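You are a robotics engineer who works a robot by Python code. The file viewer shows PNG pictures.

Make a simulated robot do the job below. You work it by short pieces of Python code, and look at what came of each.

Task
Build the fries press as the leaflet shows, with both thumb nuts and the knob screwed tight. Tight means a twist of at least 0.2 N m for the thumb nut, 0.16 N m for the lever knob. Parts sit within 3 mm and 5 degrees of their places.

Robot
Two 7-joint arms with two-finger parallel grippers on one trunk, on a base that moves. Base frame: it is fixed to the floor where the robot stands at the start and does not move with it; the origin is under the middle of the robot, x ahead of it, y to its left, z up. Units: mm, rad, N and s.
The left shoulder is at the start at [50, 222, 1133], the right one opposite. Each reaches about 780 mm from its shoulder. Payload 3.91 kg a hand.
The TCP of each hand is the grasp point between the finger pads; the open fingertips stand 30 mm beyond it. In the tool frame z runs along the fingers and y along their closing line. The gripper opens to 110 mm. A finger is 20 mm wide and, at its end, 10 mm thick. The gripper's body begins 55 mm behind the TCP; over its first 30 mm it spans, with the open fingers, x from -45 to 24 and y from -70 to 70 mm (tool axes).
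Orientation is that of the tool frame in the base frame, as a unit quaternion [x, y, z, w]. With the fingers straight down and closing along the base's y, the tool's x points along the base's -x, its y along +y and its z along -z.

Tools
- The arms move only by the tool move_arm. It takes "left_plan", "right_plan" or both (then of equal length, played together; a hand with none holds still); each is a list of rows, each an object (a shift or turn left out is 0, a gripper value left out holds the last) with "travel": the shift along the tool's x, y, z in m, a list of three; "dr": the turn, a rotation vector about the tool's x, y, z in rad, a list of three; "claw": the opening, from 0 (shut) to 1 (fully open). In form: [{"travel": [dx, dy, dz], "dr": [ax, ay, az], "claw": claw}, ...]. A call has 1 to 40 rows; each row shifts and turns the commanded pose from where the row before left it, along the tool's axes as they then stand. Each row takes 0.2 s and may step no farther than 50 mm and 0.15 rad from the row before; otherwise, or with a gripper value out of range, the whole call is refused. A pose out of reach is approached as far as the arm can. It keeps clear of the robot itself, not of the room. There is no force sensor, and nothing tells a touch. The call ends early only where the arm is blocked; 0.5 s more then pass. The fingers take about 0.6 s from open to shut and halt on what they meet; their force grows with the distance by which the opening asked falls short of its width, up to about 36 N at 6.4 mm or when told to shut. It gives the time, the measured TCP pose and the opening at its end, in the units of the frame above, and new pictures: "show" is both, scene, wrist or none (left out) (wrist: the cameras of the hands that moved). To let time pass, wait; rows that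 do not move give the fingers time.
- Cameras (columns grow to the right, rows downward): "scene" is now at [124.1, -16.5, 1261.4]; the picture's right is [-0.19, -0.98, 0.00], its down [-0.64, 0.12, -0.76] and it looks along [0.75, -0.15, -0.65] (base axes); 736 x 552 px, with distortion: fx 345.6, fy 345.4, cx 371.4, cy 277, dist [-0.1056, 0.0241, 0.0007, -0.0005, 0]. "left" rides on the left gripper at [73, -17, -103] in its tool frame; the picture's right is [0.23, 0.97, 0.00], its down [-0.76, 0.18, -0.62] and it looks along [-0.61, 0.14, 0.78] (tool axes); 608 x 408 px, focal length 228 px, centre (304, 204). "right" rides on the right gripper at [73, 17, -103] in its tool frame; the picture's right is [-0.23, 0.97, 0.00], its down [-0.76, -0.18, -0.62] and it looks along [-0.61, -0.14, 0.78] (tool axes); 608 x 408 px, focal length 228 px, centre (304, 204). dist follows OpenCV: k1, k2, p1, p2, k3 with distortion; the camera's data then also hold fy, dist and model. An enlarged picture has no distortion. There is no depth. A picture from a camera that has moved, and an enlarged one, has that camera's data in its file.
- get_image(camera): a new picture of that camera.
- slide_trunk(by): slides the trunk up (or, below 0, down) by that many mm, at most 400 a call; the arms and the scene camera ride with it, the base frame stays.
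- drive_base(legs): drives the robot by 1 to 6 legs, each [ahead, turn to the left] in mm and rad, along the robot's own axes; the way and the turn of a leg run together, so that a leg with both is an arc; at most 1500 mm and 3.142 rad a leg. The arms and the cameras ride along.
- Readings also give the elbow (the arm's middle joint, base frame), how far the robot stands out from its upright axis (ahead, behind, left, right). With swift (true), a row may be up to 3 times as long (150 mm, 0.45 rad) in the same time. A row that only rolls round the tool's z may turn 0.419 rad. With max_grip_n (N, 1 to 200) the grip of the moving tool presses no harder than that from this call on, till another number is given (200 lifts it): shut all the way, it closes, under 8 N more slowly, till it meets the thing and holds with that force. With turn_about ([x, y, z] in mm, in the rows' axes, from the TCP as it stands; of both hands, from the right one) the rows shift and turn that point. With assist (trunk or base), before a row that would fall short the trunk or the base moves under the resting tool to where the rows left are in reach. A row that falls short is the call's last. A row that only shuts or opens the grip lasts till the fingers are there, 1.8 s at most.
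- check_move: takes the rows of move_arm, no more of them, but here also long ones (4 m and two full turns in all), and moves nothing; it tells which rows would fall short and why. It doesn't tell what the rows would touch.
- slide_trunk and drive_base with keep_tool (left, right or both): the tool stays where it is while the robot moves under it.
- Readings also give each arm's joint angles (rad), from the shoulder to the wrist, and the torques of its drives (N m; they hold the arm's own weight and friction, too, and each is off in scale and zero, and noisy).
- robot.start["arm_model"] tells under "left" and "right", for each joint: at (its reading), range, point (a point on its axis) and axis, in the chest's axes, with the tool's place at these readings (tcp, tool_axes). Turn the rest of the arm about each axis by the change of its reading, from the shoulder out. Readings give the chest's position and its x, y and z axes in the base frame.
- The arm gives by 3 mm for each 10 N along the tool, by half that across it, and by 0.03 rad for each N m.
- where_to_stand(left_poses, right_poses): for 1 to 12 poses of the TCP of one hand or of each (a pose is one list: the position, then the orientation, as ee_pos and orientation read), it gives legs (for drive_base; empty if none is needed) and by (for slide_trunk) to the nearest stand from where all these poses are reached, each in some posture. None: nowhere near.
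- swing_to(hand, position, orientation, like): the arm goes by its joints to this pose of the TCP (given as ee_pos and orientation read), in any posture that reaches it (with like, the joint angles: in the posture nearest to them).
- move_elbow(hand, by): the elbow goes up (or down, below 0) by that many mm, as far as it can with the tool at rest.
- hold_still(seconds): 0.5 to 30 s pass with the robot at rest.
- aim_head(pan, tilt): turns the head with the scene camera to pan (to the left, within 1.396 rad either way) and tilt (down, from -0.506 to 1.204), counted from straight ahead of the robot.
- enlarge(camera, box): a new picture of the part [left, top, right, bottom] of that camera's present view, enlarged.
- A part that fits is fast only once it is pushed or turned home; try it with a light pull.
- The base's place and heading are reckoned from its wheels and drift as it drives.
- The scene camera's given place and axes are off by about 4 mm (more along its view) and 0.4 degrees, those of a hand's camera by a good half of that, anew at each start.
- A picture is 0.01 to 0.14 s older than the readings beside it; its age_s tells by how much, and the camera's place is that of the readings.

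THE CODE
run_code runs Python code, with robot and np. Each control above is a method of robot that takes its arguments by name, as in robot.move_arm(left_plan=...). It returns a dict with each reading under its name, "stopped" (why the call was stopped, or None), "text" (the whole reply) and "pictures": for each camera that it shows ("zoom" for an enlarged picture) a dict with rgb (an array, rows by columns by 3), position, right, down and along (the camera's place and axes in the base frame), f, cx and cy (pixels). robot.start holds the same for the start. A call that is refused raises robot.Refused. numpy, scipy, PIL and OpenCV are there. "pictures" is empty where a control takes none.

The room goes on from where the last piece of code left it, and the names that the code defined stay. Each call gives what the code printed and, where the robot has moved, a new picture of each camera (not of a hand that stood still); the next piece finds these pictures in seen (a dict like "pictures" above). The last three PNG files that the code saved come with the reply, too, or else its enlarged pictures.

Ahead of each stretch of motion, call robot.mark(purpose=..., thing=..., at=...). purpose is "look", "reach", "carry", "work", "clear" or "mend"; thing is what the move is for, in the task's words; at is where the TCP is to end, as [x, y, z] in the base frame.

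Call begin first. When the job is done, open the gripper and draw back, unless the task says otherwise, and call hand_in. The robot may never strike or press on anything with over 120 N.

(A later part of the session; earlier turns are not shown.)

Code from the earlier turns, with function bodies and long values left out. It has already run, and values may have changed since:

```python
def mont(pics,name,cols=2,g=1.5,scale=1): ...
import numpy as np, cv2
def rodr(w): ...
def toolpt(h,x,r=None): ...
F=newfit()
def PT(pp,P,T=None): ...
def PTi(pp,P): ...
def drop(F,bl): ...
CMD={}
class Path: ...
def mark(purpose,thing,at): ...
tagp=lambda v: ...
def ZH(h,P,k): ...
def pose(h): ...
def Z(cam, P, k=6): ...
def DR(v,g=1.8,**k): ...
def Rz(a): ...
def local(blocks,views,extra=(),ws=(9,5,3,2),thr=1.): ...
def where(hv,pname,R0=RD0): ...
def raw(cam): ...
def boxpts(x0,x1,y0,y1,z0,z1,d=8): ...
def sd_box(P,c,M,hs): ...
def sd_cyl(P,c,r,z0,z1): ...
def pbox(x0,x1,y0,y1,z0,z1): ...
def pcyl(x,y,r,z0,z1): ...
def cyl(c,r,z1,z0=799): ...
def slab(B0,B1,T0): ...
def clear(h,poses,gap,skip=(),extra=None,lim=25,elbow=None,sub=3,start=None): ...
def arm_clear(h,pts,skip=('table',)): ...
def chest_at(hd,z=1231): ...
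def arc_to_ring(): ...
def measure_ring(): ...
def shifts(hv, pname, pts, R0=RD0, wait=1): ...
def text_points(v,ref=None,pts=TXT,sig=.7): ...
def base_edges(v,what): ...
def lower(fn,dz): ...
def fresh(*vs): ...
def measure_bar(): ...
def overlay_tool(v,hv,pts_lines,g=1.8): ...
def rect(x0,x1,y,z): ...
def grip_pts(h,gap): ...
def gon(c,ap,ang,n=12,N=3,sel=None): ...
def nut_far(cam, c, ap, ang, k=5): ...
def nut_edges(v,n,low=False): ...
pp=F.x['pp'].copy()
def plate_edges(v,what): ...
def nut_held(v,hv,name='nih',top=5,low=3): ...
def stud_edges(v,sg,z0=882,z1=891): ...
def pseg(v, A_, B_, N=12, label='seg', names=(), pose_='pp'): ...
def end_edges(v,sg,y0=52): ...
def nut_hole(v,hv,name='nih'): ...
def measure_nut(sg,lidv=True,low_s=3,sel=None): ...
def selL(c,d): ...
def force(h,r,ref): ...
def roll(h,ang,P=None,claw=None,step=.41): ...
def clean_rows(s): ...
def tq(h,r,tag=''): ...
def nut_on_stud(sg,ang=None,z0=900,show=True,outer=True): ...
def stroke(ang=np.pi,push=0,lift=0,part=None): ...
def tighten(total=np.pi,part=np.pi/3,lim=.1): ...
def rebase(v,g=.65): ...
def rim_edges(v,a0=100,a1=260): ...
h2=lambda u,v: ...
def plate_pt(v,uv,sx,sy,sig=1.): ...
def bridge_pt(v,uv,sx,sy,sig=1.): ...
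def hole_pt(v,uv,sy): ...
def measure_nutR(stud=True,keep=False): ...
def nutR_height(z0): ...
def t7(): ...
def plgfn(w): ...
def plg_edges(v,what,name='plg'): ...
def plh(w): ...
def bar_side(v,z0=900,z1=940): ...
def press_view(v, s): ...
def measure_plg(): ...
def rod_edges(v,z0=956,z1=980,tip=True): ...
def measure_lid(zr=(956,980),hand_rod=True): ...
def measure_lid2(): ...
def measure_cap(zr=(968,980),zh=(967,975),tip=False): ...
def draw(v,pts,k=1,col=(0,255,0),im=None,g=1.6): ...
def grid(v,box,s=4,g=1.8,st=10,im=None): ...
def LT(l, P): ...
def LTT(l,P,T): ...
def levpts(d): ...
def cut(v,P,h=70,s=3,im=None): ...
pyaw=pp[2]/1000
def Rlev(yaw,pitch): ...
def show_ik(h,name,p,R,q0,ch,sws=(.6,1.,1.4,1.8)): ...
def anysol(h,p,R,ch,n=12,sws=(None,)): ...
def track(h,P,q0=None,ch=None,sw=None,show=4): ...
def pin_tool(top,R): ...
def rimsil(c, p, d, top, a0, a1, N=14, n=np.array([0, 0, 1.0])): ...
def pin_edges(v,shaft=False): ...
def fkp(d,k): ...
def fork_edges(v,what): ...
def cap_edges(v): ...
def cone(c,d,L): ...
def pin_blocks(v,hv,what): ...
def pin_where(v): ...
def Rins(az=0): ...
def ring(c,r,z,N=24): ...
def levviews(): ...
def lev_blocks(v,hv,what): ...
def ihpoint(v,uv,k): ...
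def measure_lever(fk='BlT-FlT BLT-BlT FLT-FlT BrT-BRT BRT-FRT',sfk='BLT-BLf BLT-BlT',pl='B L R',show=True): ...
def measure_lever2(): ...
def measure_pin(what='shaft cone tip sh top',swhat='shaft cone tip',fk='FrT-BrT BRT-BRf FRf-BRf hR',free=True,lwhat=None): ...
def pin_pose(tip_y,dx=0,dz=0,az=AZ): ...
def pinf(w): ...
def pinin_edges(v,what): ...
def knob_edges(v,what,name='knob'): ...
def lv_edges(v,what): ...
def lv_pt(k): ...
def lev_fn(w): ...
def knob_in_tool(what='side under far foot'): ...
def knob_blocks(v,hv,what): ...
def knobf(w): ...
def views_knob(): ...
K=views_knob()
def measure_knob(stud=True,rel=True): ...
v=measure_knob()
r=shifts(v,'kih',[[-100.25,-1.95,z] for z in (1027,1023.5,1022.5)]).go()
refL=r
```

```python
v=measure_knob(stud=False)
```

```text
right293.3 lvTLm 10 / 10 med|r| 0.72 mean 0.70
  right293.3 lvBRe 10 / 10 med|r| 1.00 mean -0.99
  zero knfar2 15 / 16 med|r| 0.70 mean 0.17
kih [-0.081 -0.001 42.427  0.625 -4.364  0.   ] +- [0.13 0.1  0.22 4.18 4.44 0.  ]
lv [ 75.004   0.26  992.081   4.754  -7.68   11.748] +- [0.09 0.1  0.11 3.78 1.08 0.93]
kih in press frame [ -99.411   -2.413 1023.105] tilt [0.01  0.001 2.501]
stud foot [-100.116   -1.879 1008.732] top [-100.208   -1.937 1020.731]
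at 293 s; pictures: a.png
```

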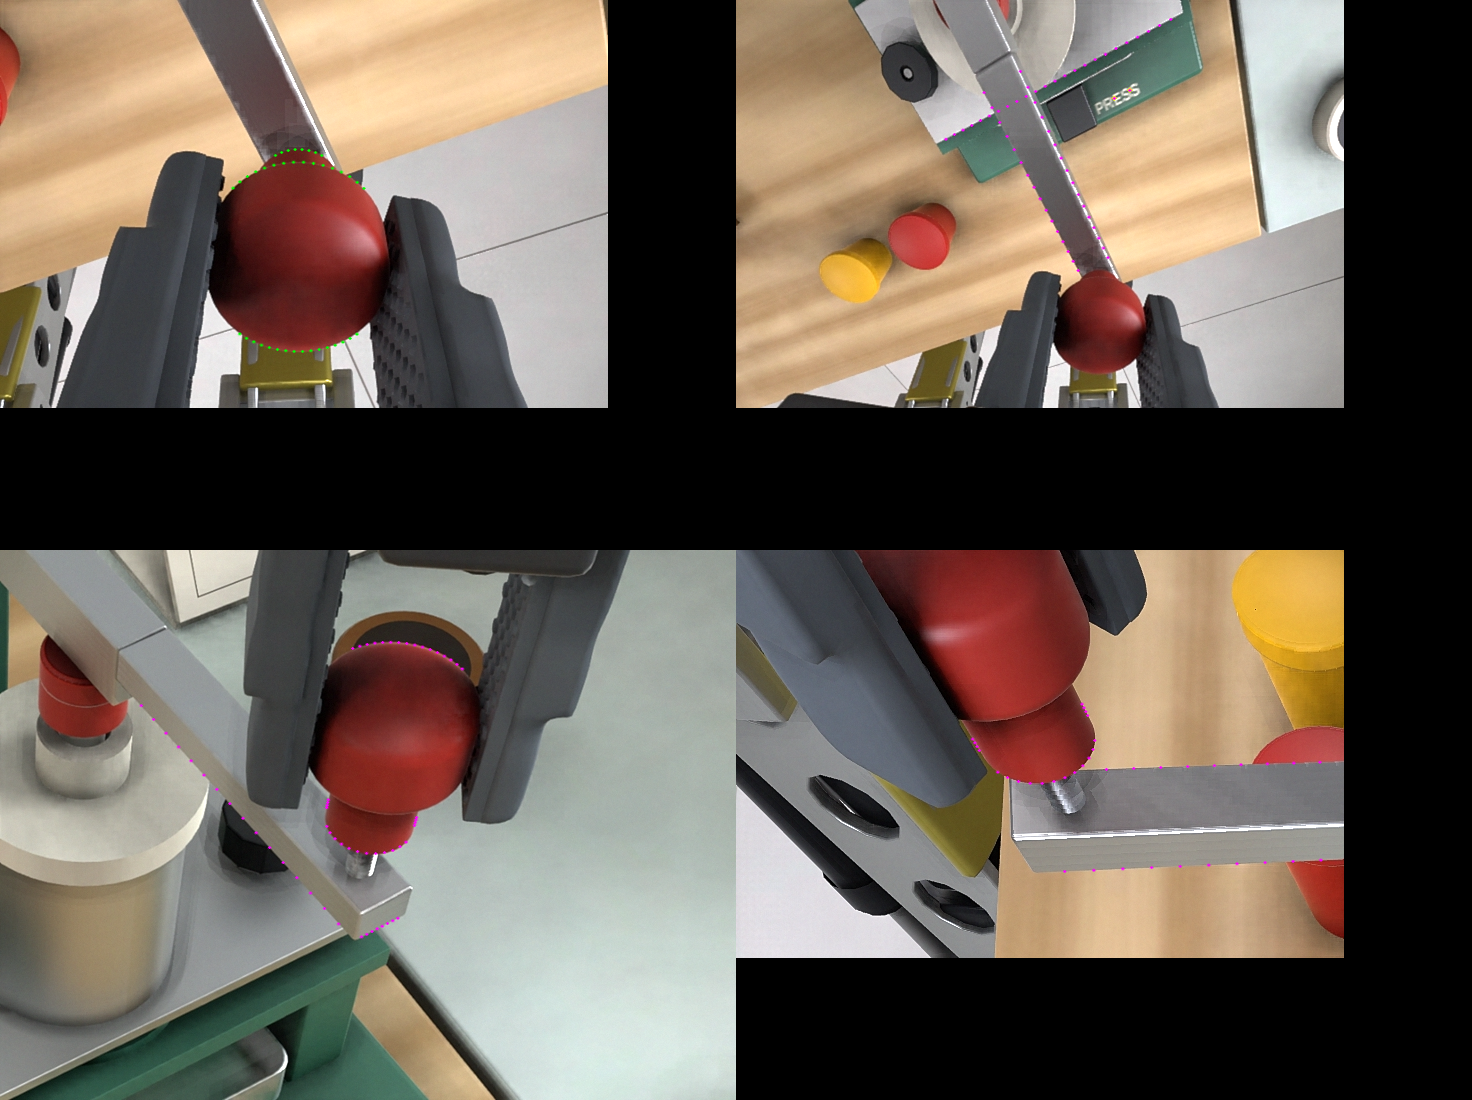

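```python
def tql(r,tag=''):
    p,R=pose('left');print(tag,'t %.1f'%r['time'],'pos',np.round(PTi(pp,p),1),'cmd',np.round(PTi(pp,CMD['left'][0]),1),'lag',np.round((CMD['left'][1].inv()*R).as_rotvec()*1000),'q7',r['left_joint angles'][6],'tq7',r['left_joint torques'][6],'gap',r['left_finger_gap'],'F',np.round(Rz(-pyaw).apply(force('left',r,refL)),1),r['stopped'] or '')
mark('work','lever knob',PT(pp,[-100.1,-1,1052]))
r=shifts(v,'kih',[[-100.05,-2.0,z] for z in (1022,1019.5,1017,1014.5)],wait=0).go(quiet=True);tql(r)
```

```text
t 294.4 pos [ -99.5   -2.4 1057.4] cmd [-100.8   -1.8 1058.1] lag [-0. -2. -3.] q7 1.265 tq7 -0.07 gap 30.4 F [0.3 0.1 0.6]
at 294 s; pictures: scene, left
```

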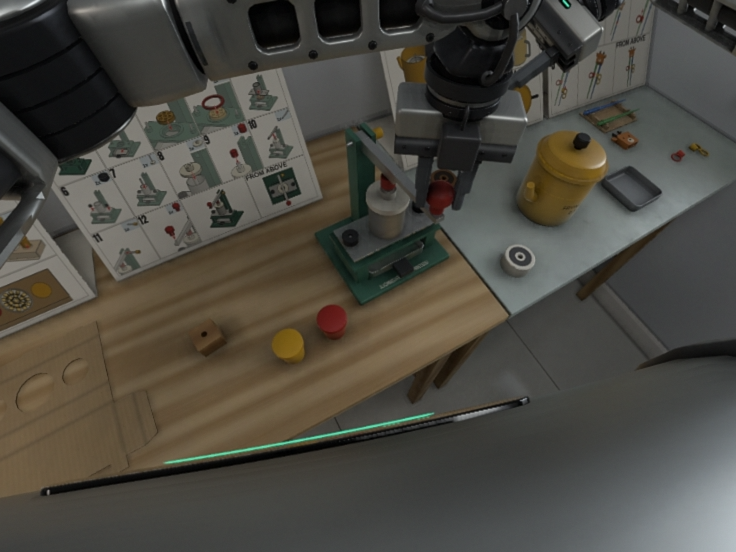

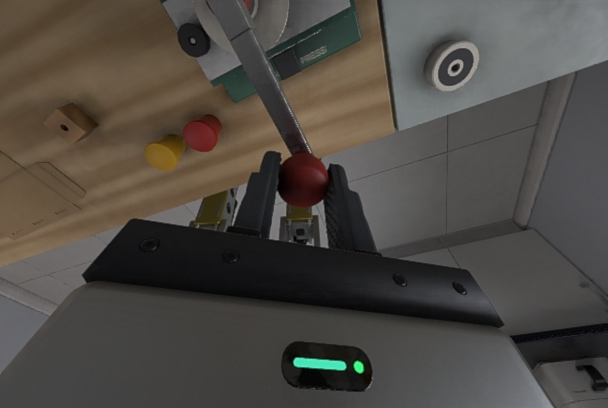

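```python
v=measure_knob(stud=False)
```

```text
scene294.4 txt-42 [0.1 0.7]
  scene294.4 txt-30 [0.1 0.7]
  right294.4 lvBRe 10 / 10 med|r| 1.11 mean -1.00
kih [-0.075 -0.029 42.497  0.739 -2.585  0.   ] +- [0.13 0.1  0.22 4.17 4.47 0.  ]
lv [ 75.254   0.68  992.067   5.323  -7.476  19.655] +- [0.09 0.1  0.11 3.78 1.08 0.94]
kih in press frame [ -99.776   -2.669 1014.635] tilt [ 0.008 -0.001  2.501]
stud foot [ -99.841   -2.854 1008.749] top [ -99.93    -2.918 1020.748]
at 294 s; pictures: a.png
```

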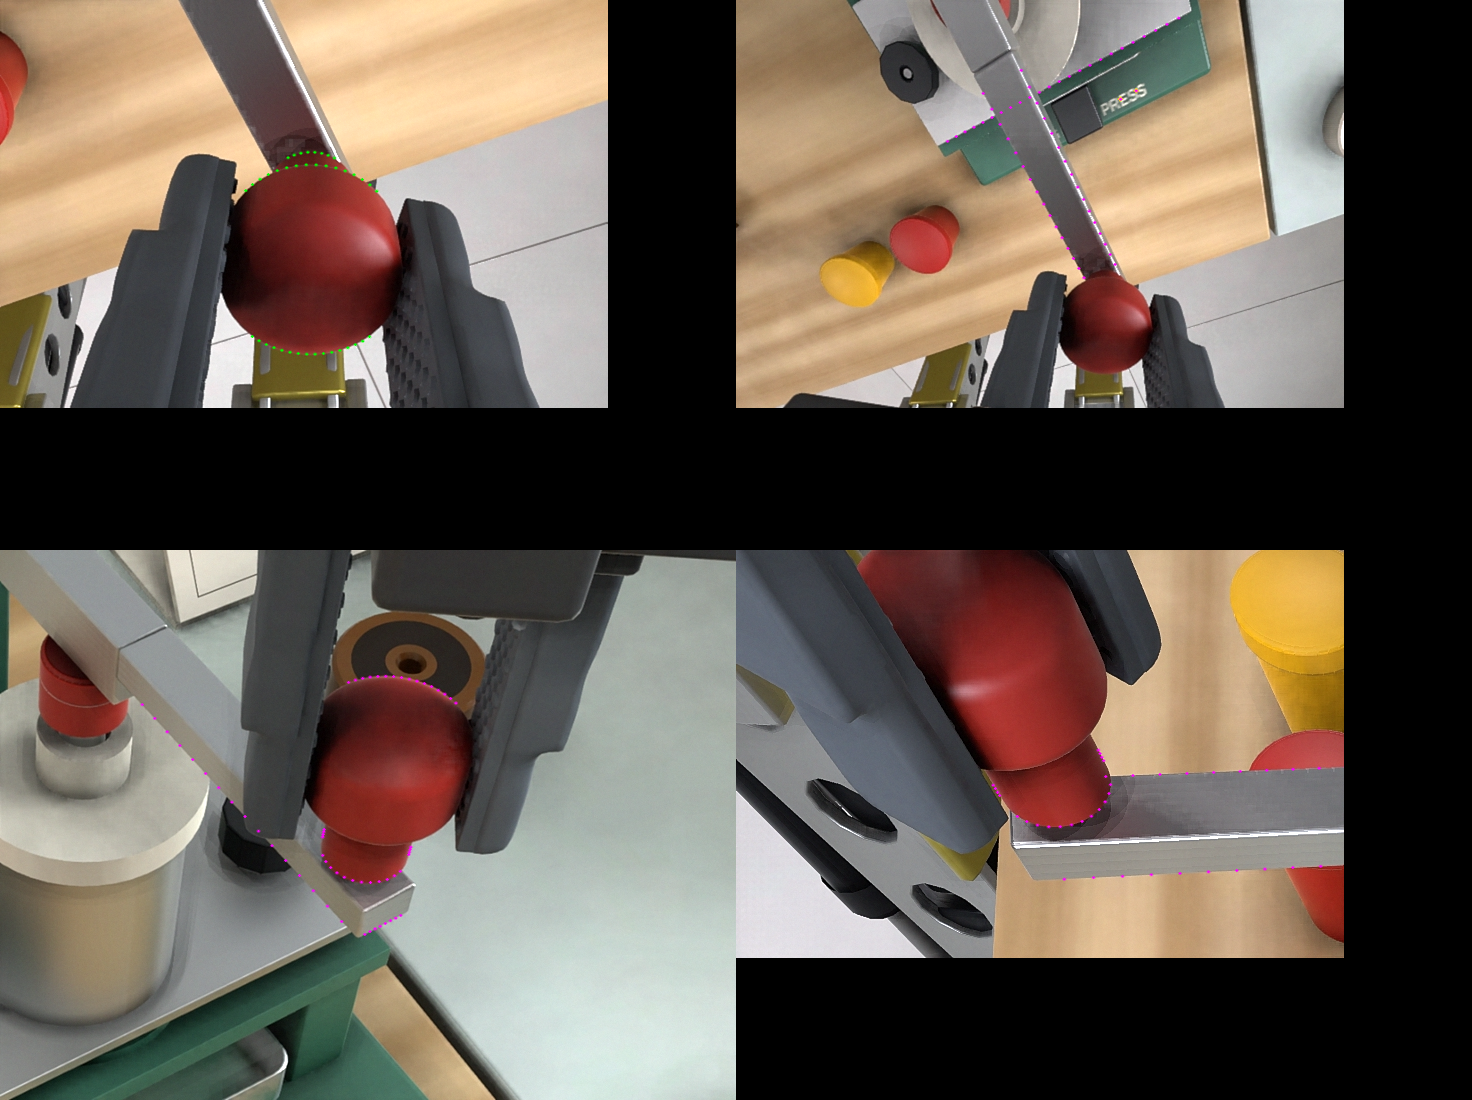

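```python
r=shifts(v,'kih',[[-100.0,-1.2,1013],[-100,-.6,1011],[-100,-.6,1009.3]],wait=0).go(quiet=True);tql(r)
```

```text
t 295.3 pos [-101.7    0.3 1053.3] cmd [-101.     0.3 1052.8] lag [ 2.  8. -3.] q7 1.279 tq7 0.0 gap 30.4 F [ 0.2 -0.7  6.2]
at 295 s; pictures: scene, left
```

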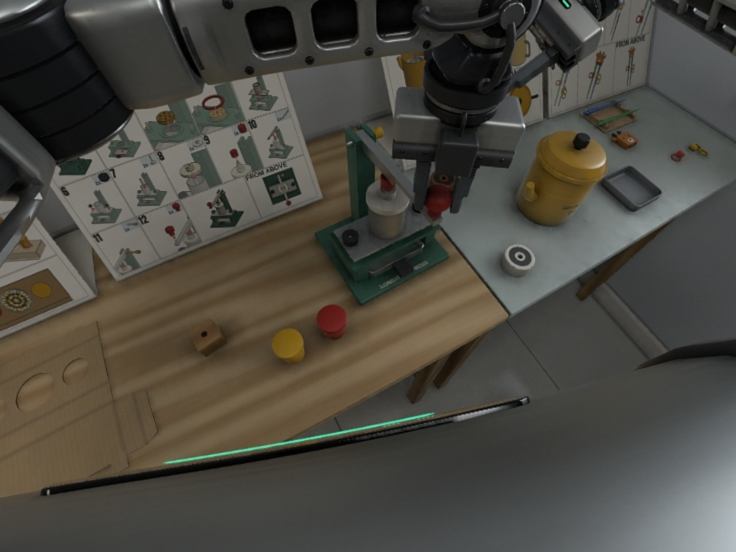

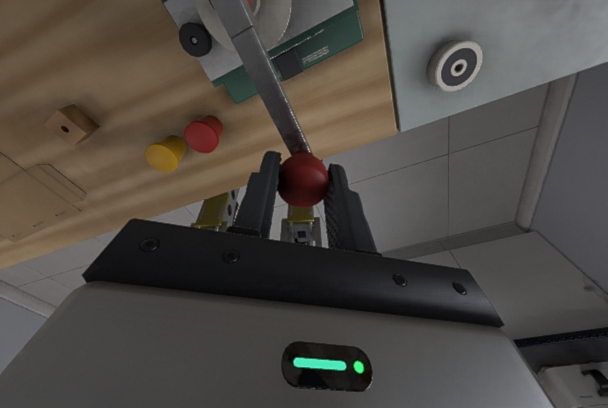

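```python
v=measure_knob(stud=False)
```

```text
scene295.3 txt-42 [0.2 0.7]
  scene295.3 lvBLm 10 / 10 med|r| 0.99 mean 1.00
  right295.3 lvBRe 10 / 10 med|r| 1.31 mean -1.25
  zero knfar2 15 / 16 med|r| 0.76 mean -0.16
kih [ 0.126 -0.061 42.477  1.521  2.922  0.   ] +- [0.14 0.1  0.23 4.17 4.42 0.  ]
lv [ 75.061  -0.628 992.965   5.294 -21.509  -4.481] +- [0.09 0.11 0.12 3.8  1.12 0.96]
kih in press frame [-100.384    0.092 1011.619] tilt [-0.012  0.     2.499]
stud foot [-100.284    0.071 1007.199] top [-100.542    0.009 1019.196]
at 295 s; pictures: a.png
```

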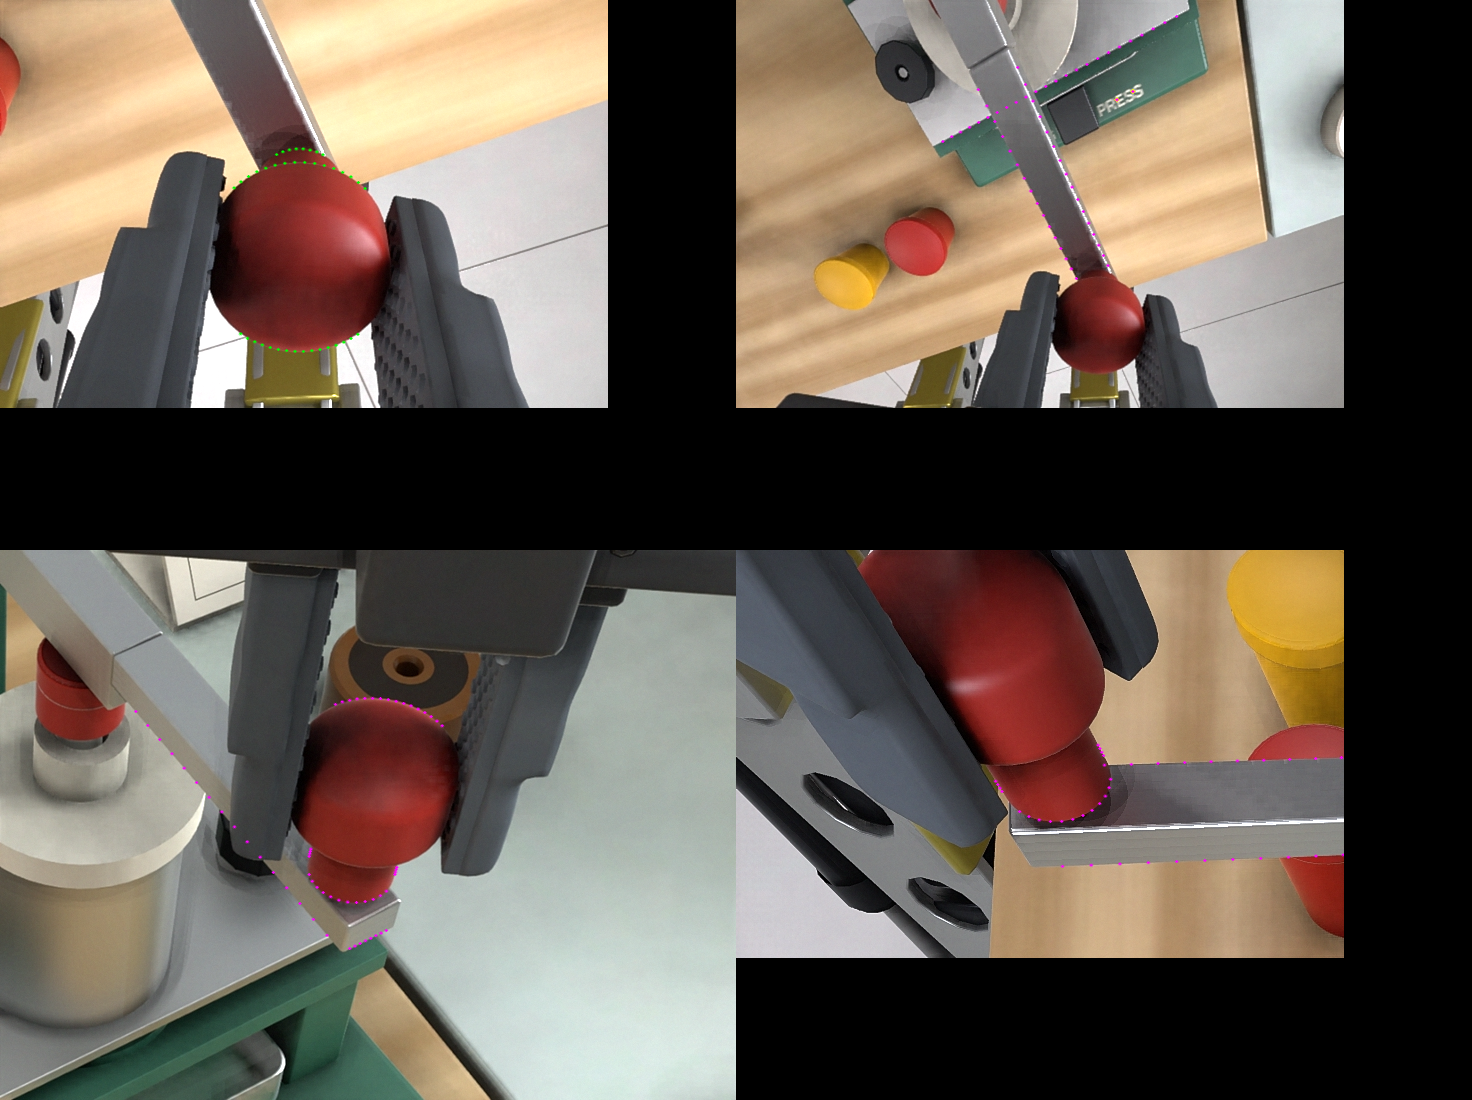

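```python
P=roll('left',4.0);c=P.check()
if 'every row' in c['text']:
    r=P.go(quiet=True);tql(r);TURN=4.0
```

```text
10 rows: every row is in reach
 t 298.0 pos [-101.1   -0.8 1054.8] cmd [-101.     0.3 1052.8] lag [-12.  -3.  -4.] q7 -2.717 tq7 -0.07 gap 30.4 F [1.5 0.7 3.7]
at 298 s; pictures: scene, left
```

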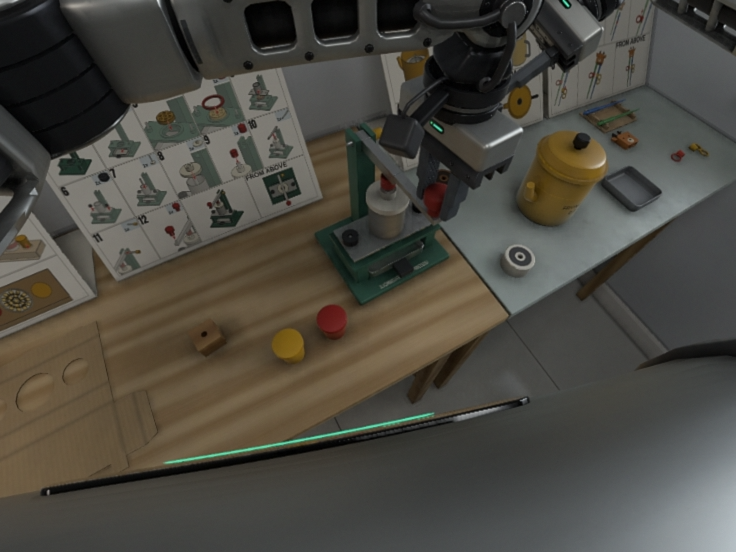

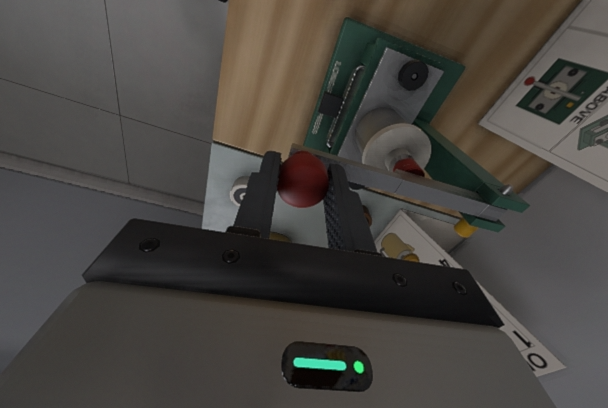

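```python
F.par('kn2',PT(pp,[-100.4,0,1011.5]),[3,3,3])
def gap_knob(what=('foot','foot'),show=True):
    c=PT(pp,lv_pt([-175,0,26]));sS=Z('scene',c,6);rS=ZH('right',c,6);s=Z('scene',PT(pp,[0,0,905]),3.6);rP=ZH('right',PT(pp,[0,-10,890]),3.5);fresh(s,rP)
    sa=Z('scene',PT(pp,[75,-5,1000]),6);rp_=ZH('right',PT(pp,[75,-15,1005]),6);rM=ZH('right',PT(pp,[-55,0,1005]),6)
    drop(F,[b for b in F.blocks if 'lv' in b['names'] or 'kn2' in b['names']]);F.par('lv',F.x['lv'],[.5,.7,.5,4,8,15]);F.par('kn2',F.x['kn2'],[2,2,3])
    new=text_points(s)+plate_edges(s,'F')+fork_edges(sa,'BLT-BLf BrT-BRT')+plate_edges(rP,'F B')+fork_edges(rp_,'FrT-BrT BRT-BRf')+text_points(rP)
    local(new,[s,rP],[],ws=(10,5,3))
    nl=lv_edges(sS,'BLh EH')+lv_edges(rM,'BRh TLh')+lv_edges(sa,'TRm BLm')+lv_edges(rp_,'TLm BRe ET')
    nk=knob_edges(sS,what[0],'kn2')+knob_edges(rS,what[1],'kn2')
    local(new+nl+nk,[s,rP],['lv','kn2'],ws=(10,5,3,2));F.report(nk,lim=.5)
    k=PTi(pp,F.x['kn2']);st=lv_pt([-175,0,18]);print('knob foot',k,'stud foot',st,'gap %.2f'%(k[2]-st[2]),'lever',np.round(F.x['lv'],2))
    if show: mont([cut(x,c,130,2.4) for x in (sS,rS)],'a.png')
gap_knob()
```

```text
knob foot [-100.16     0.147 1012.073] stud foot [-100.177   -0.029 1008.274] gap 3.80 lever [ 75.03  -0.94 992.4    4.76 -12.18  -5.64]
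at 298 s; pictures: a.png
```

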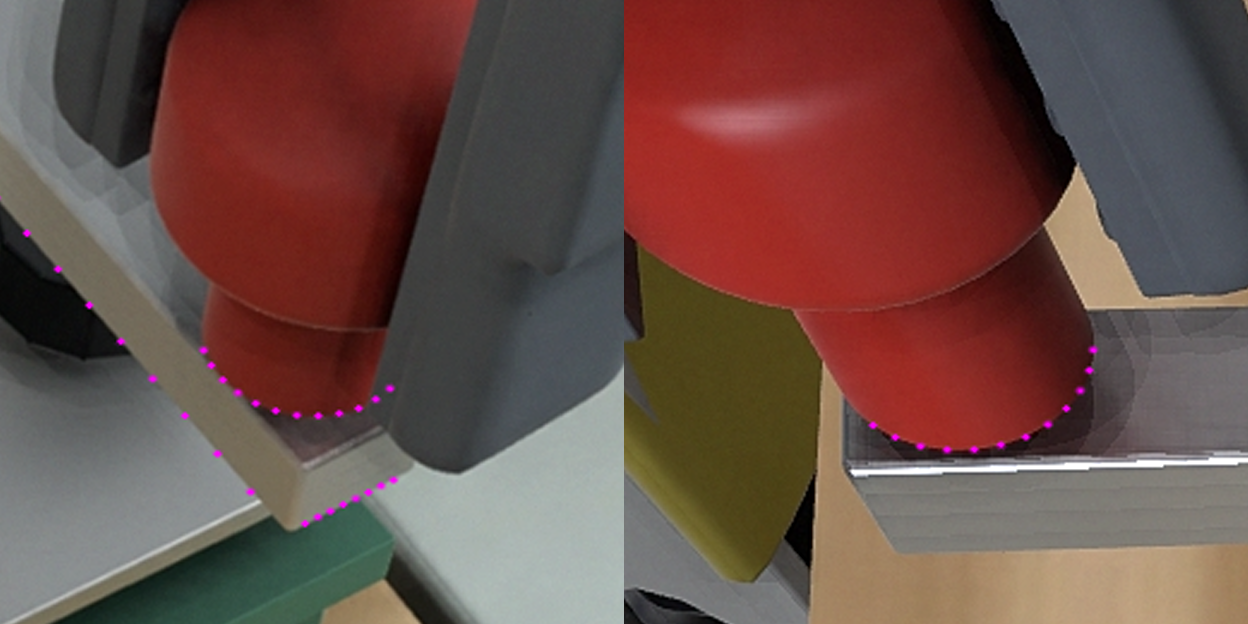

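```python
def lstroke(back=5.4,fwd=None,push=.9,lift=0,grip=None):
    global TURN
    P=Path('left').grip(42/110)
    if lift: P.by([0,0,lift],n=1)
    roll('left',-back,P).wait().grip(0)
    if push: P.by([0,0,-push],n=1)
    fwd=back if fwd is None else fwd
    roll('left',fwd,P)
    k={} if grip is None else dict(max_grip_n=grip)
    r=P.go(quiet=True,**k);TURN+=fwd;tql(r,'turned %.1f'%TURN);return r
r=lstroke(lift=1.0,grip=30)
if not r['stopped'] and abs(r['left_joint torques'][6])<.2: r=lstroke()
```

```text
turned 9.4 t 306.1 pos [-100.7   -1.2 1054.5] cmd [-101.     0.3 1052.9] lag [-11.  -1.  -4.] q7 -2.719 tq7 -0.21 gap 30.1 F [1.4 0.9 4.4]
at 306 s; pictures: scene
```

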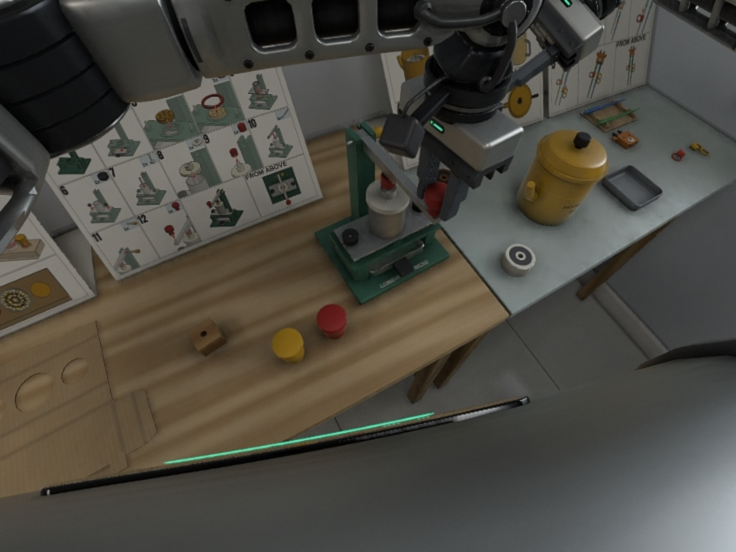

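```python
F.x['kn2'][2]-=2;gap_knob()
```

```text
scene306.1 knfoot 8 / 12 med|r| 0.99 mean -0.33
  right306.1 knfoot 10 / 12 med|r| 1.01 mean -0.42
knob foot [-100.879   -0.605 1010.602] stud foot [ -99.902   -0.209 1008.395] gap 2.21 lever [ 75.28  -0.81 992.24   4.24 -10.57  -3.84]
at 306 s; pictures: a.png
```

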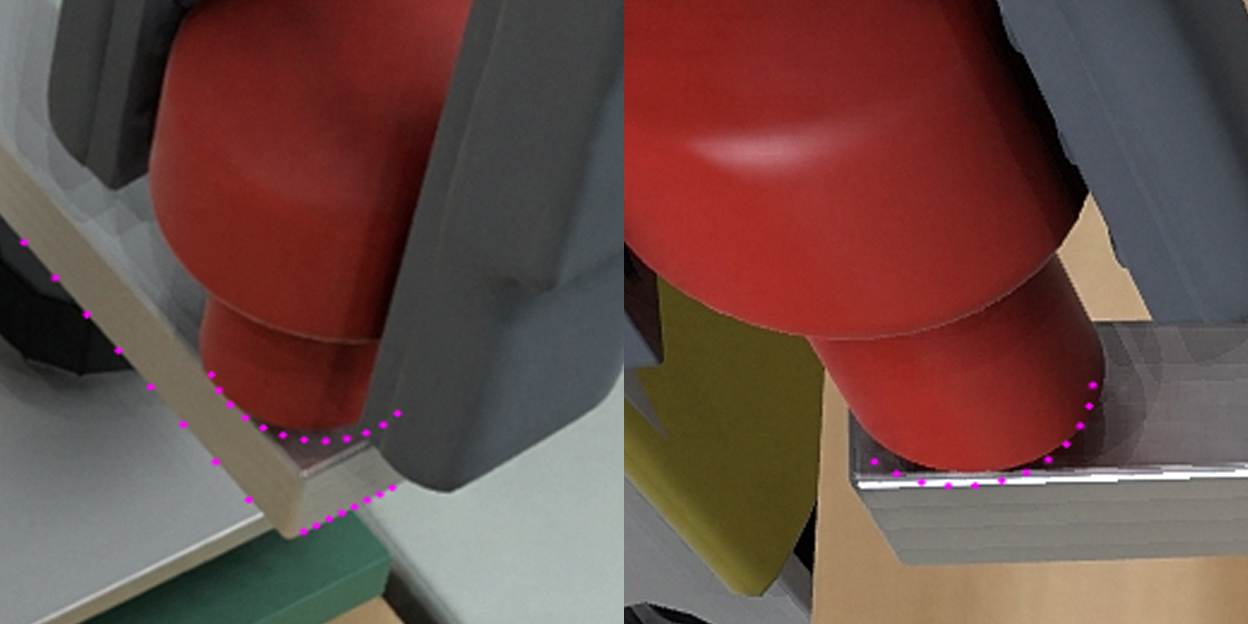

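```python
F.x['kn2'][:]=PT(pp,lv_pt([-175,0,18+3]));gap_knob()
g=robot.get_image(camera='right');print([k for k in g if k!='pictures'],g['text'][:300])
```

```text
right306.1 knfoot 10 / 12 med|r| 0.52 mean 0.17
knob foot [ -99.892   -0.605 1010.935] stud foot [ -99.91    -0.188 1008.43 ] gap 2.50 lever [ 75.27  -0.82 992.26   3.81 -10.44  -3.96]
['stopped', 'text', 'taken'] taken
at 306 s; pictures: a.png
```

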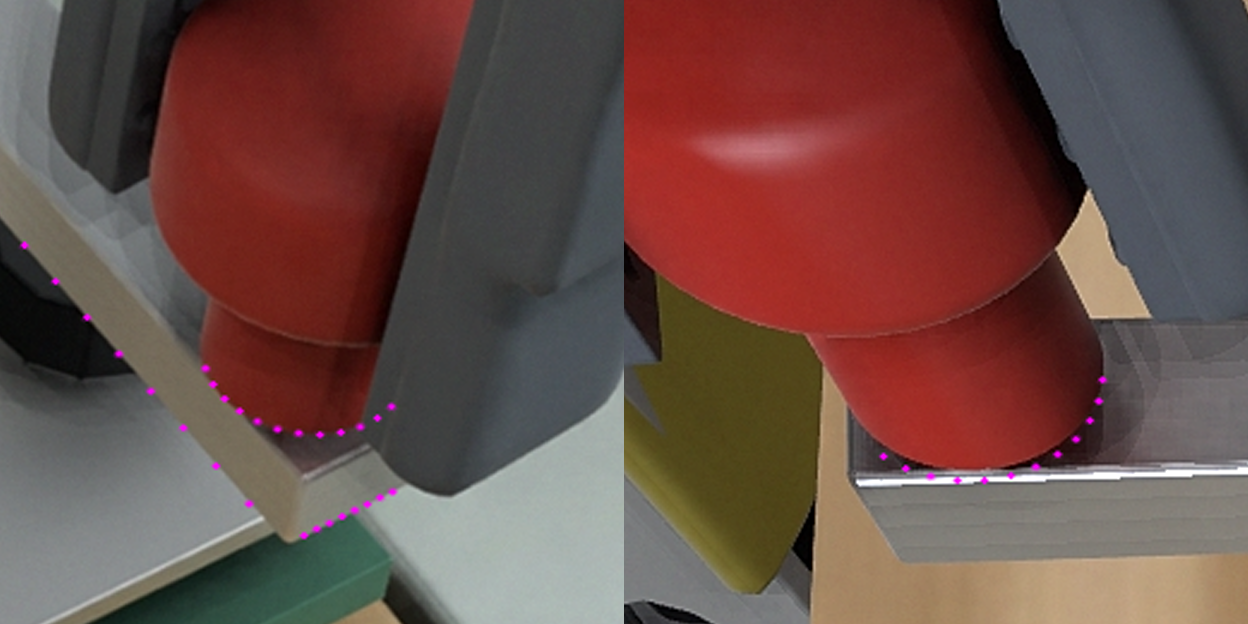

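```python
F.par('kg',[3.],[3.])
def kg_edges(v,what):
    def mk(w):
        def fn(c,p,x,g,d):
            M=rodr(x[3:6]/1000);o=x[:3]+M@np.array([-175,0,18+g[0]]);P,T=knobf(w)((PTi(p,c)-o)@M,d);return PT(p,P@M.T+o,T@M.T)
        return fn
    return [F.edge(v,['pp','lv','kg','knobd'],mk(w),label='kg'+w) for w in what.split()]
def gap_knob(g0=None,what=('under2','under2 stem'),show=True):
    c=PT(pp,lv_pt([-175,0,26]));sS=Z('scene',c,6);rS=ZH('right',c,6);s=Z('scene',PT(pp,[0,0,905]),3.6);rP=ZH('right',PT(pp,[0,-10,890]),3.5);fresh(s,rP)
    sa=Z('scene',PT(pp,[75,-5,1000]),6);rp_=ZH('right',PT(pp,[75,-15,1005]),6);rM=ZH('right',PT(pp,[-55,0,1005]),6)
    drop(F,[b for b in F.blocks if {'lv','kn2','kg'}&set(b['names'])]);F.par('lv',F.x['lv'],[.5,.7,.5,4,8,15]);F.par('kg',F.x['kg'] if g0 is None else [g0],[3])
    new=text_points(s)+plate_edges(s,'F')+fork_edges(sa,'BLT-BLf BrT-BRT')+plate_edges(rP,'F B')+fork_edges(rp_,'FrT-BrT BRT-BRf')+text_points(rP)
    local(new,[s,rP],[],ws=(10,5,3))
    nl=lv_edges(sS,'BLh EH')+lv_edges(rM,'BRh TLh')+lv_edges(sa,'TRm BLm')+lv_edges(rp_,'TLm BRe ET')
    local(new+nl,[s,rP],['lv'],ws=(10,5,3))
    nk=kg_edges(sS,what[0])+kg_edges(rS,what[1])
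    local(new+nl+nk,[s,rP],['lv','kg'],ws=(5,3,2));F.report(nk,lim=.5)
    print('stud foot',lv_pt([-175,0,18]),'gap %.2f'%F.x['kg'][0],'lever',np.round(F.x['lv'],2))
    if show: mont([cut(x,c,130,2.4) for x in (sS,rS)],'a.png')
gap_knob(3.)
```

```text
scene306.1 kgunder2 12 / 16 med|r| 0.77 mean -0.02
stud foot [ -99.847   -0.158 1008.32 ] gap 2.50 lever [ 75.33  -0.83 992.19   1.25 -10.67  -3.94]
at 306 s; pictures: a.png
```

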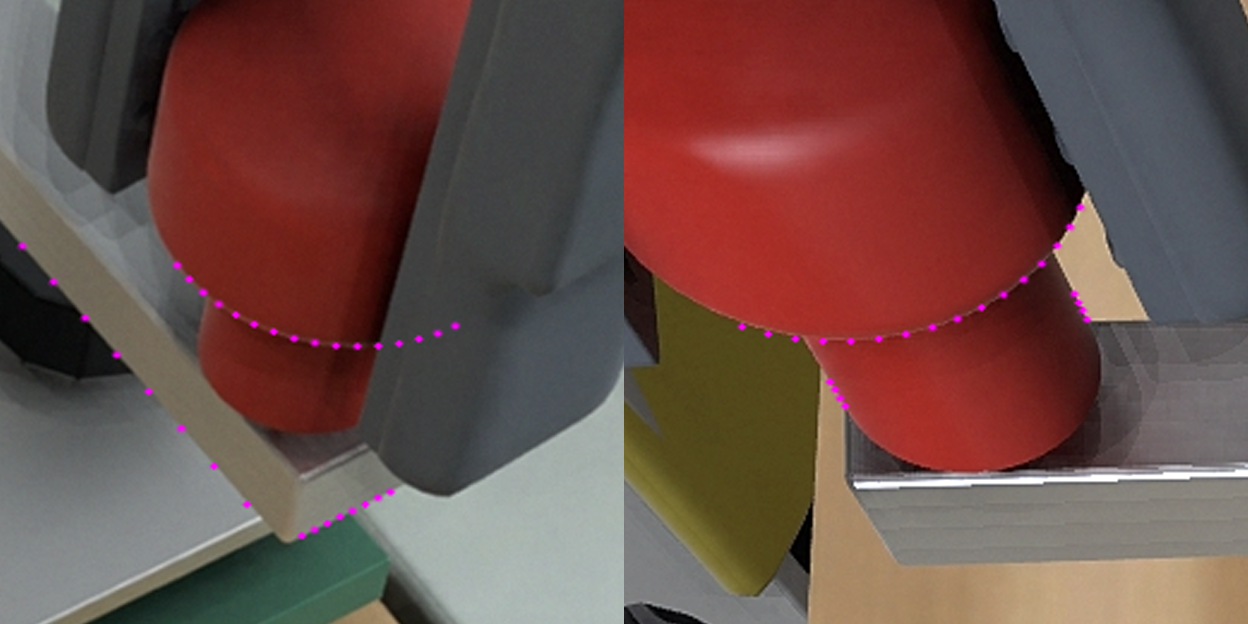

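```python
r=lstroke(push=.9)
```

```text
turned 14.8 t 313.7 pos [-100.7   -1.  1053.5] cmd [-101.     0.3 1052. ] lag [-2.  1. -4.] q7 -2.724 tq7 -0.17 gap 29.8 F [ 0.7 -0.5  1.8]
at 314 s; pictures: scene
```

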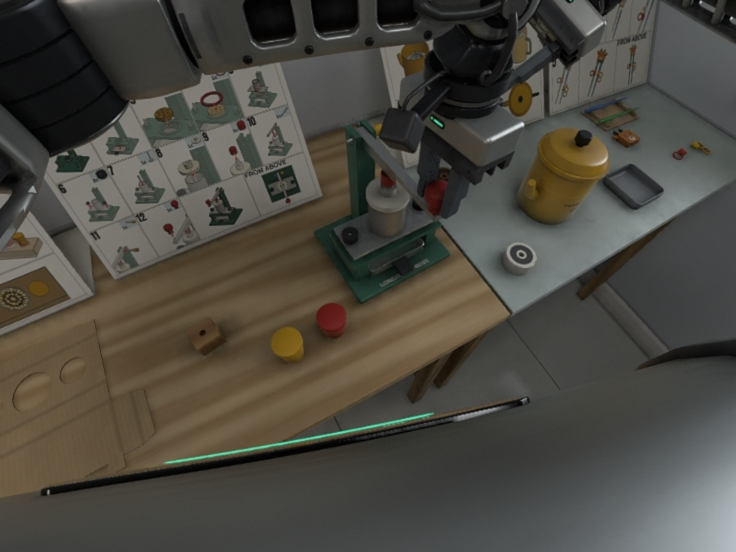

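```python
gap_knob(1.7)
```

```text
stud foot [-100.009   -0.175 1008.606] gap 1.55 lever [ 75.14  -1.03 992.12   2.57  -8.66  -5.16]
at 314 s; pictures: a.png
```

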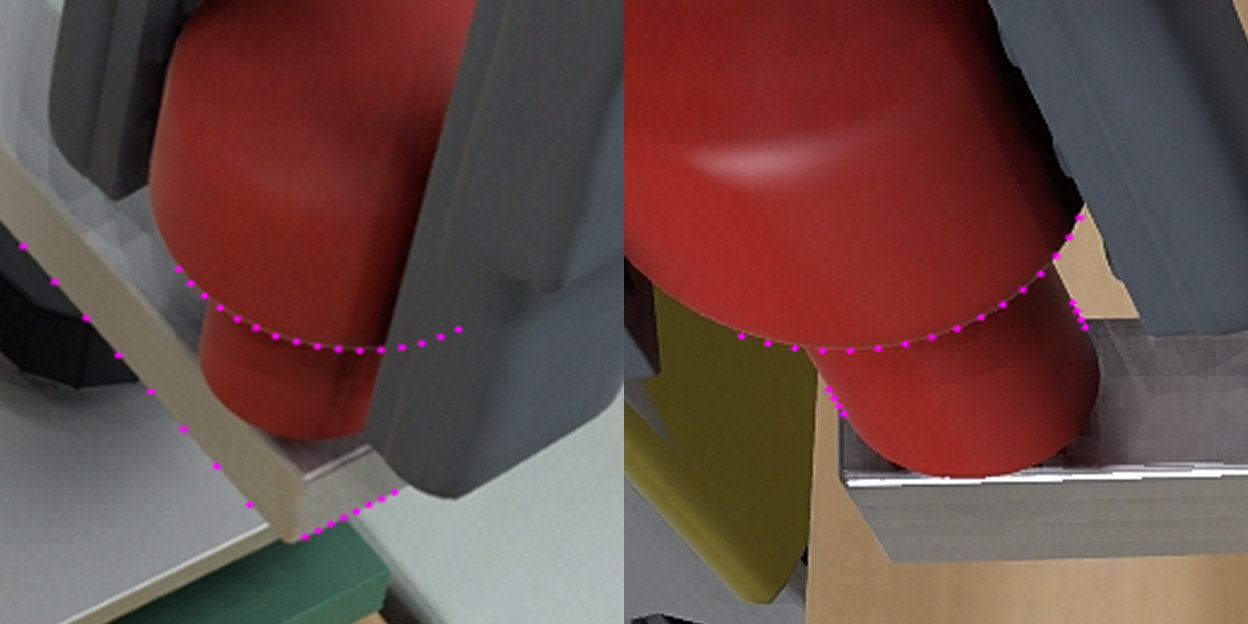

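```python
r=lstroke(push=1.)
if not r['stopped'] and r['left_joint torques'][6]>-.27: r=lstroke(fwd=3.7,push=.9)
```

```text
turned 20.2 t 321.3 pos [-101.3   -0.5 1051. ] cmd [-101.     0.3 1051. ] lag [-1. -2. -4.] q7 -2.723 tq7 -0.21 gap 30.8 F [0.2 0.3 1.1] 
turned 23.9 t 327.9 pos [-101.6   -0.6 1050.9] cmd [-101.     0.3 1050.1] lag [-2. -2. -4.] q7 -1.025 tq7 -0.06 gap 30.3 F [0.3 0.6 2.9]
at 328 s; pictures: scene, left
```

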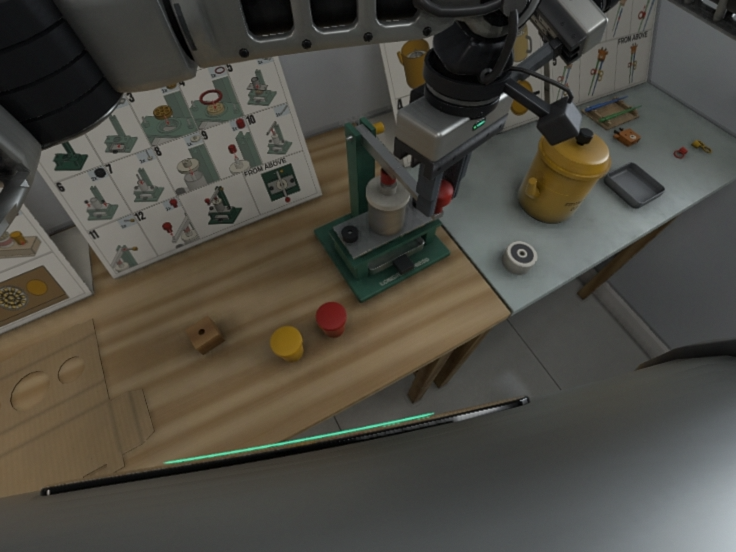

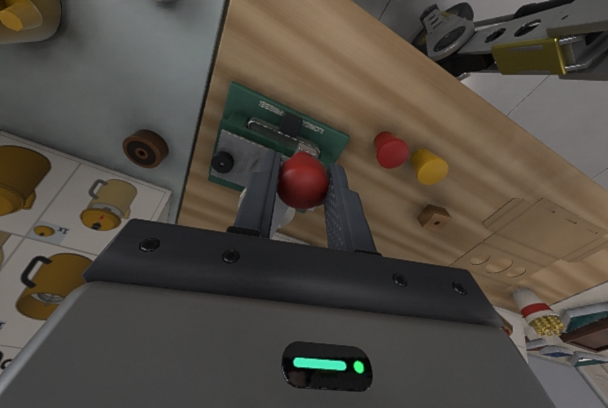

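```python
gap_knob(.2)
```

```text
scene327.9 kgunder2 9 / 16 med|r| 0.88 mean 0.14
stud foot [ -99.988    0.694 1007.957] gap 0.18 lever [ 75.25  -0.95 992.56   2.25 -14.9   -9.59]
at 328 s; pictures: a.png
```

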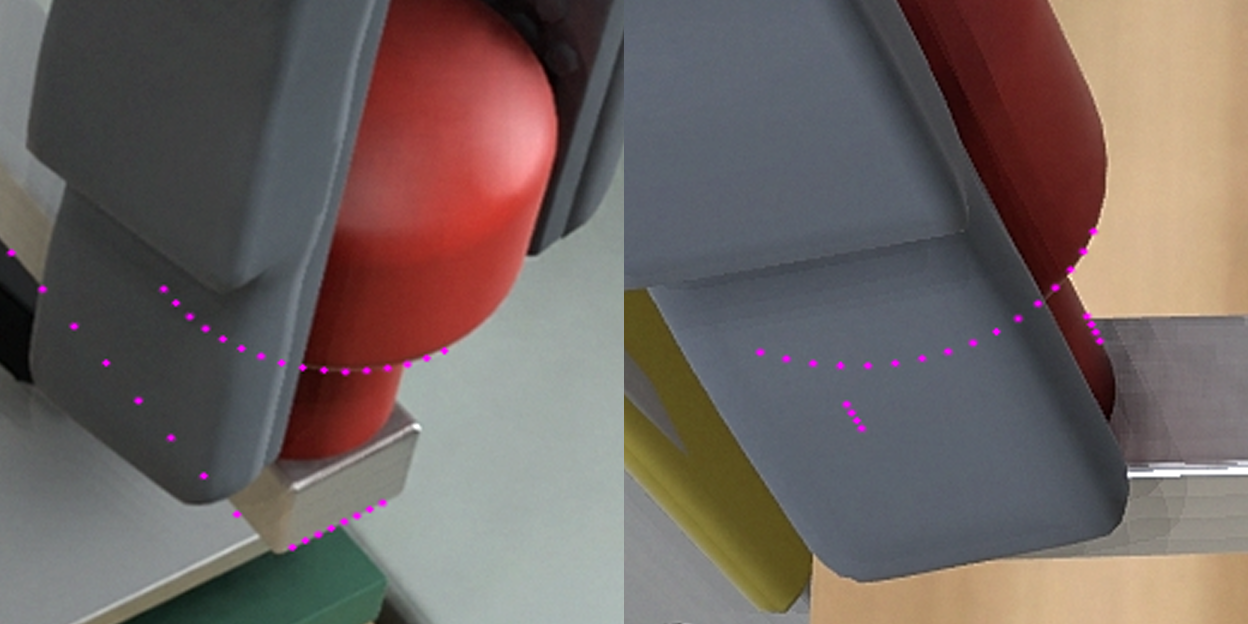

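```python
def lturn(a):
    global TURN
    r=roll('left',a).go(quiet=True);TURN+=a;tql(r,'turned %.1f'%TURN);return r
r=lturn(.82)
if r['left_joint torques'][6]>-.33: r=lturn(.82)
```

```text
turned 24.7 t 328.8 pos [-101.8   -0.1 1050.4] cmd [-101.     0.3 1050.1] lag [-5. -5. -8.] q7 -1.836 tq7 -0.2 gap 30.3 F [0.5 0.6 1.8] 
turned 25.5 t 329.7 pos [-100.9    0.2 1050.5] cmd [-101.     0.3 1050.1] lag [ -1.  -2. -16.] q7 -2.651 tq7 -0.6 gap 30.0 F [ 1.3  2.  -0.6]
at 330 s; pictures: scene, left
```

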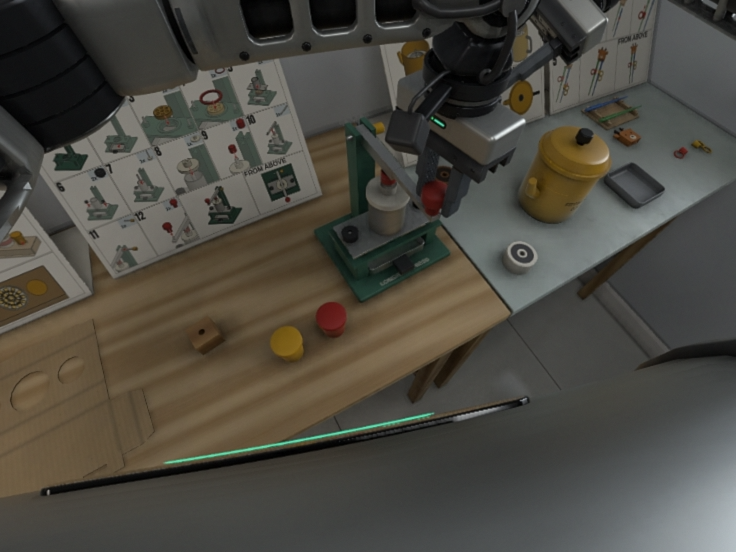

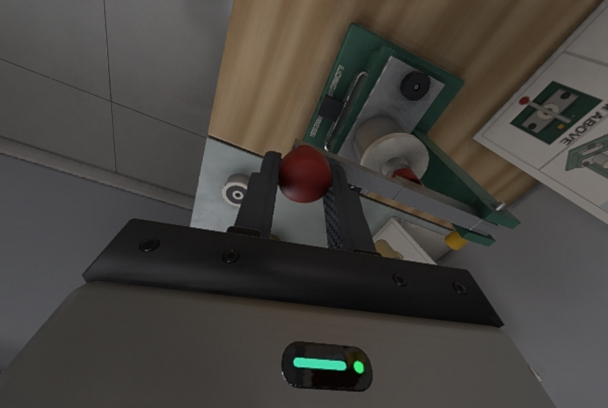

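```python
gap_knob(0.)
```

```text
scene329.7 kgunder2 1 / 16 med|r| 0.73 mean -0.73
  right329.7 kgstem 8 / 8 med|r| 0.59 mean -0.11
stud foot [-100.366   -0.203 1008.512] gap 0.10 lever [ 74.85   0.1  992.78   1.49 -12.92   1.58]
at 330 s; pictures: a.png
```

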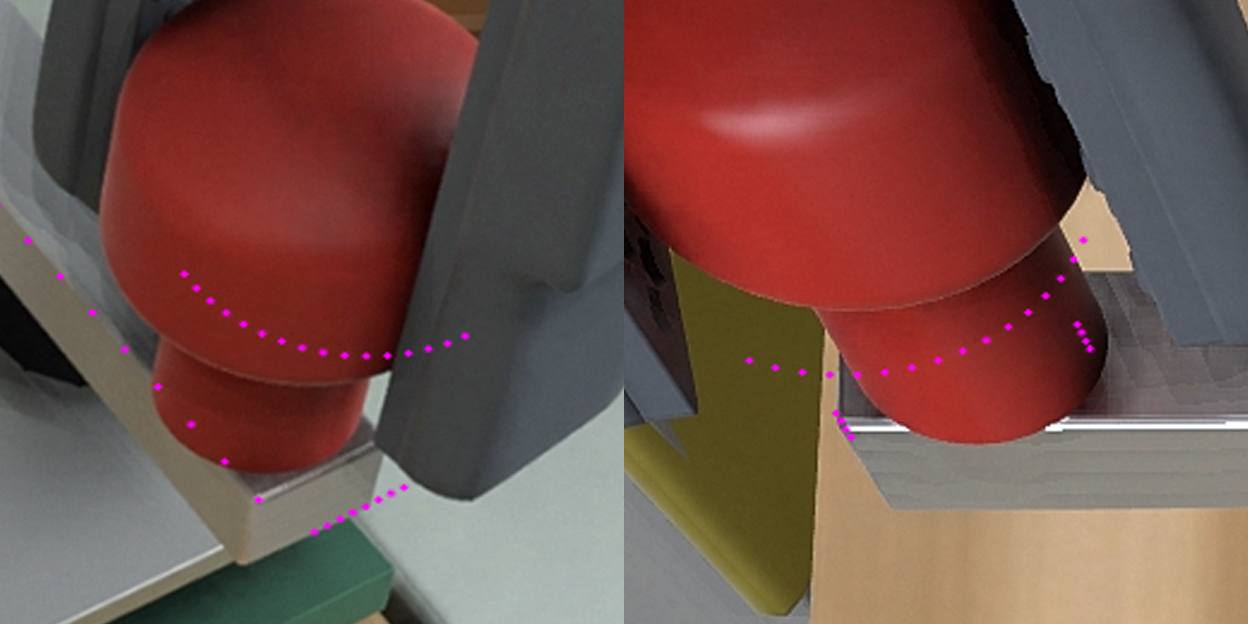

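```python
F.x['lv'][:]=[75,0,992.6,2,-15,-28];gap_knob(0.);gap_knob(0.)
s=Z('scene',PT(pp,[0,0,905]),3.6);sa=Z('scene',PT(pp,[40,0,1000]),6);rp_=ZH('right',PT(pp,[40,-5,1000]),5)
mont([sa,rp_],'b.png',g=2)
F.show(tagp(s),tagp(rp_))
```

```text
scene329.7 kgunder2 15 / 16 med|r| 0.95 mean 0.21
stud foot [-100.238    5.183 1008.122] gap -0.00 lever [ 74.9   -0.72 992.61   0.8  -14.23 -33.81]
  scene329.7 kgunder2 15 / 16 med|r| 0.64 mean 0.34
stud foot [-100.249    5.198 1008.114] gap -0.01 lever [ 74.89  -0.77 992.63   0.02 -14.37 -34.1 ]
t_scene329.7 [-0.835 -0.352 -0.213 -0.931 -1.385  0.215] +- [0.42 0.4  0.3  0.75 0.76 0.75]
t_right329.7 [-0.654  1.621  0.642 -0.563 -0.737  0.134] +- [0.28 0.23 0.19 0.76 0.71 0.77]
at 330 s; pictures: a.png, b.png
```

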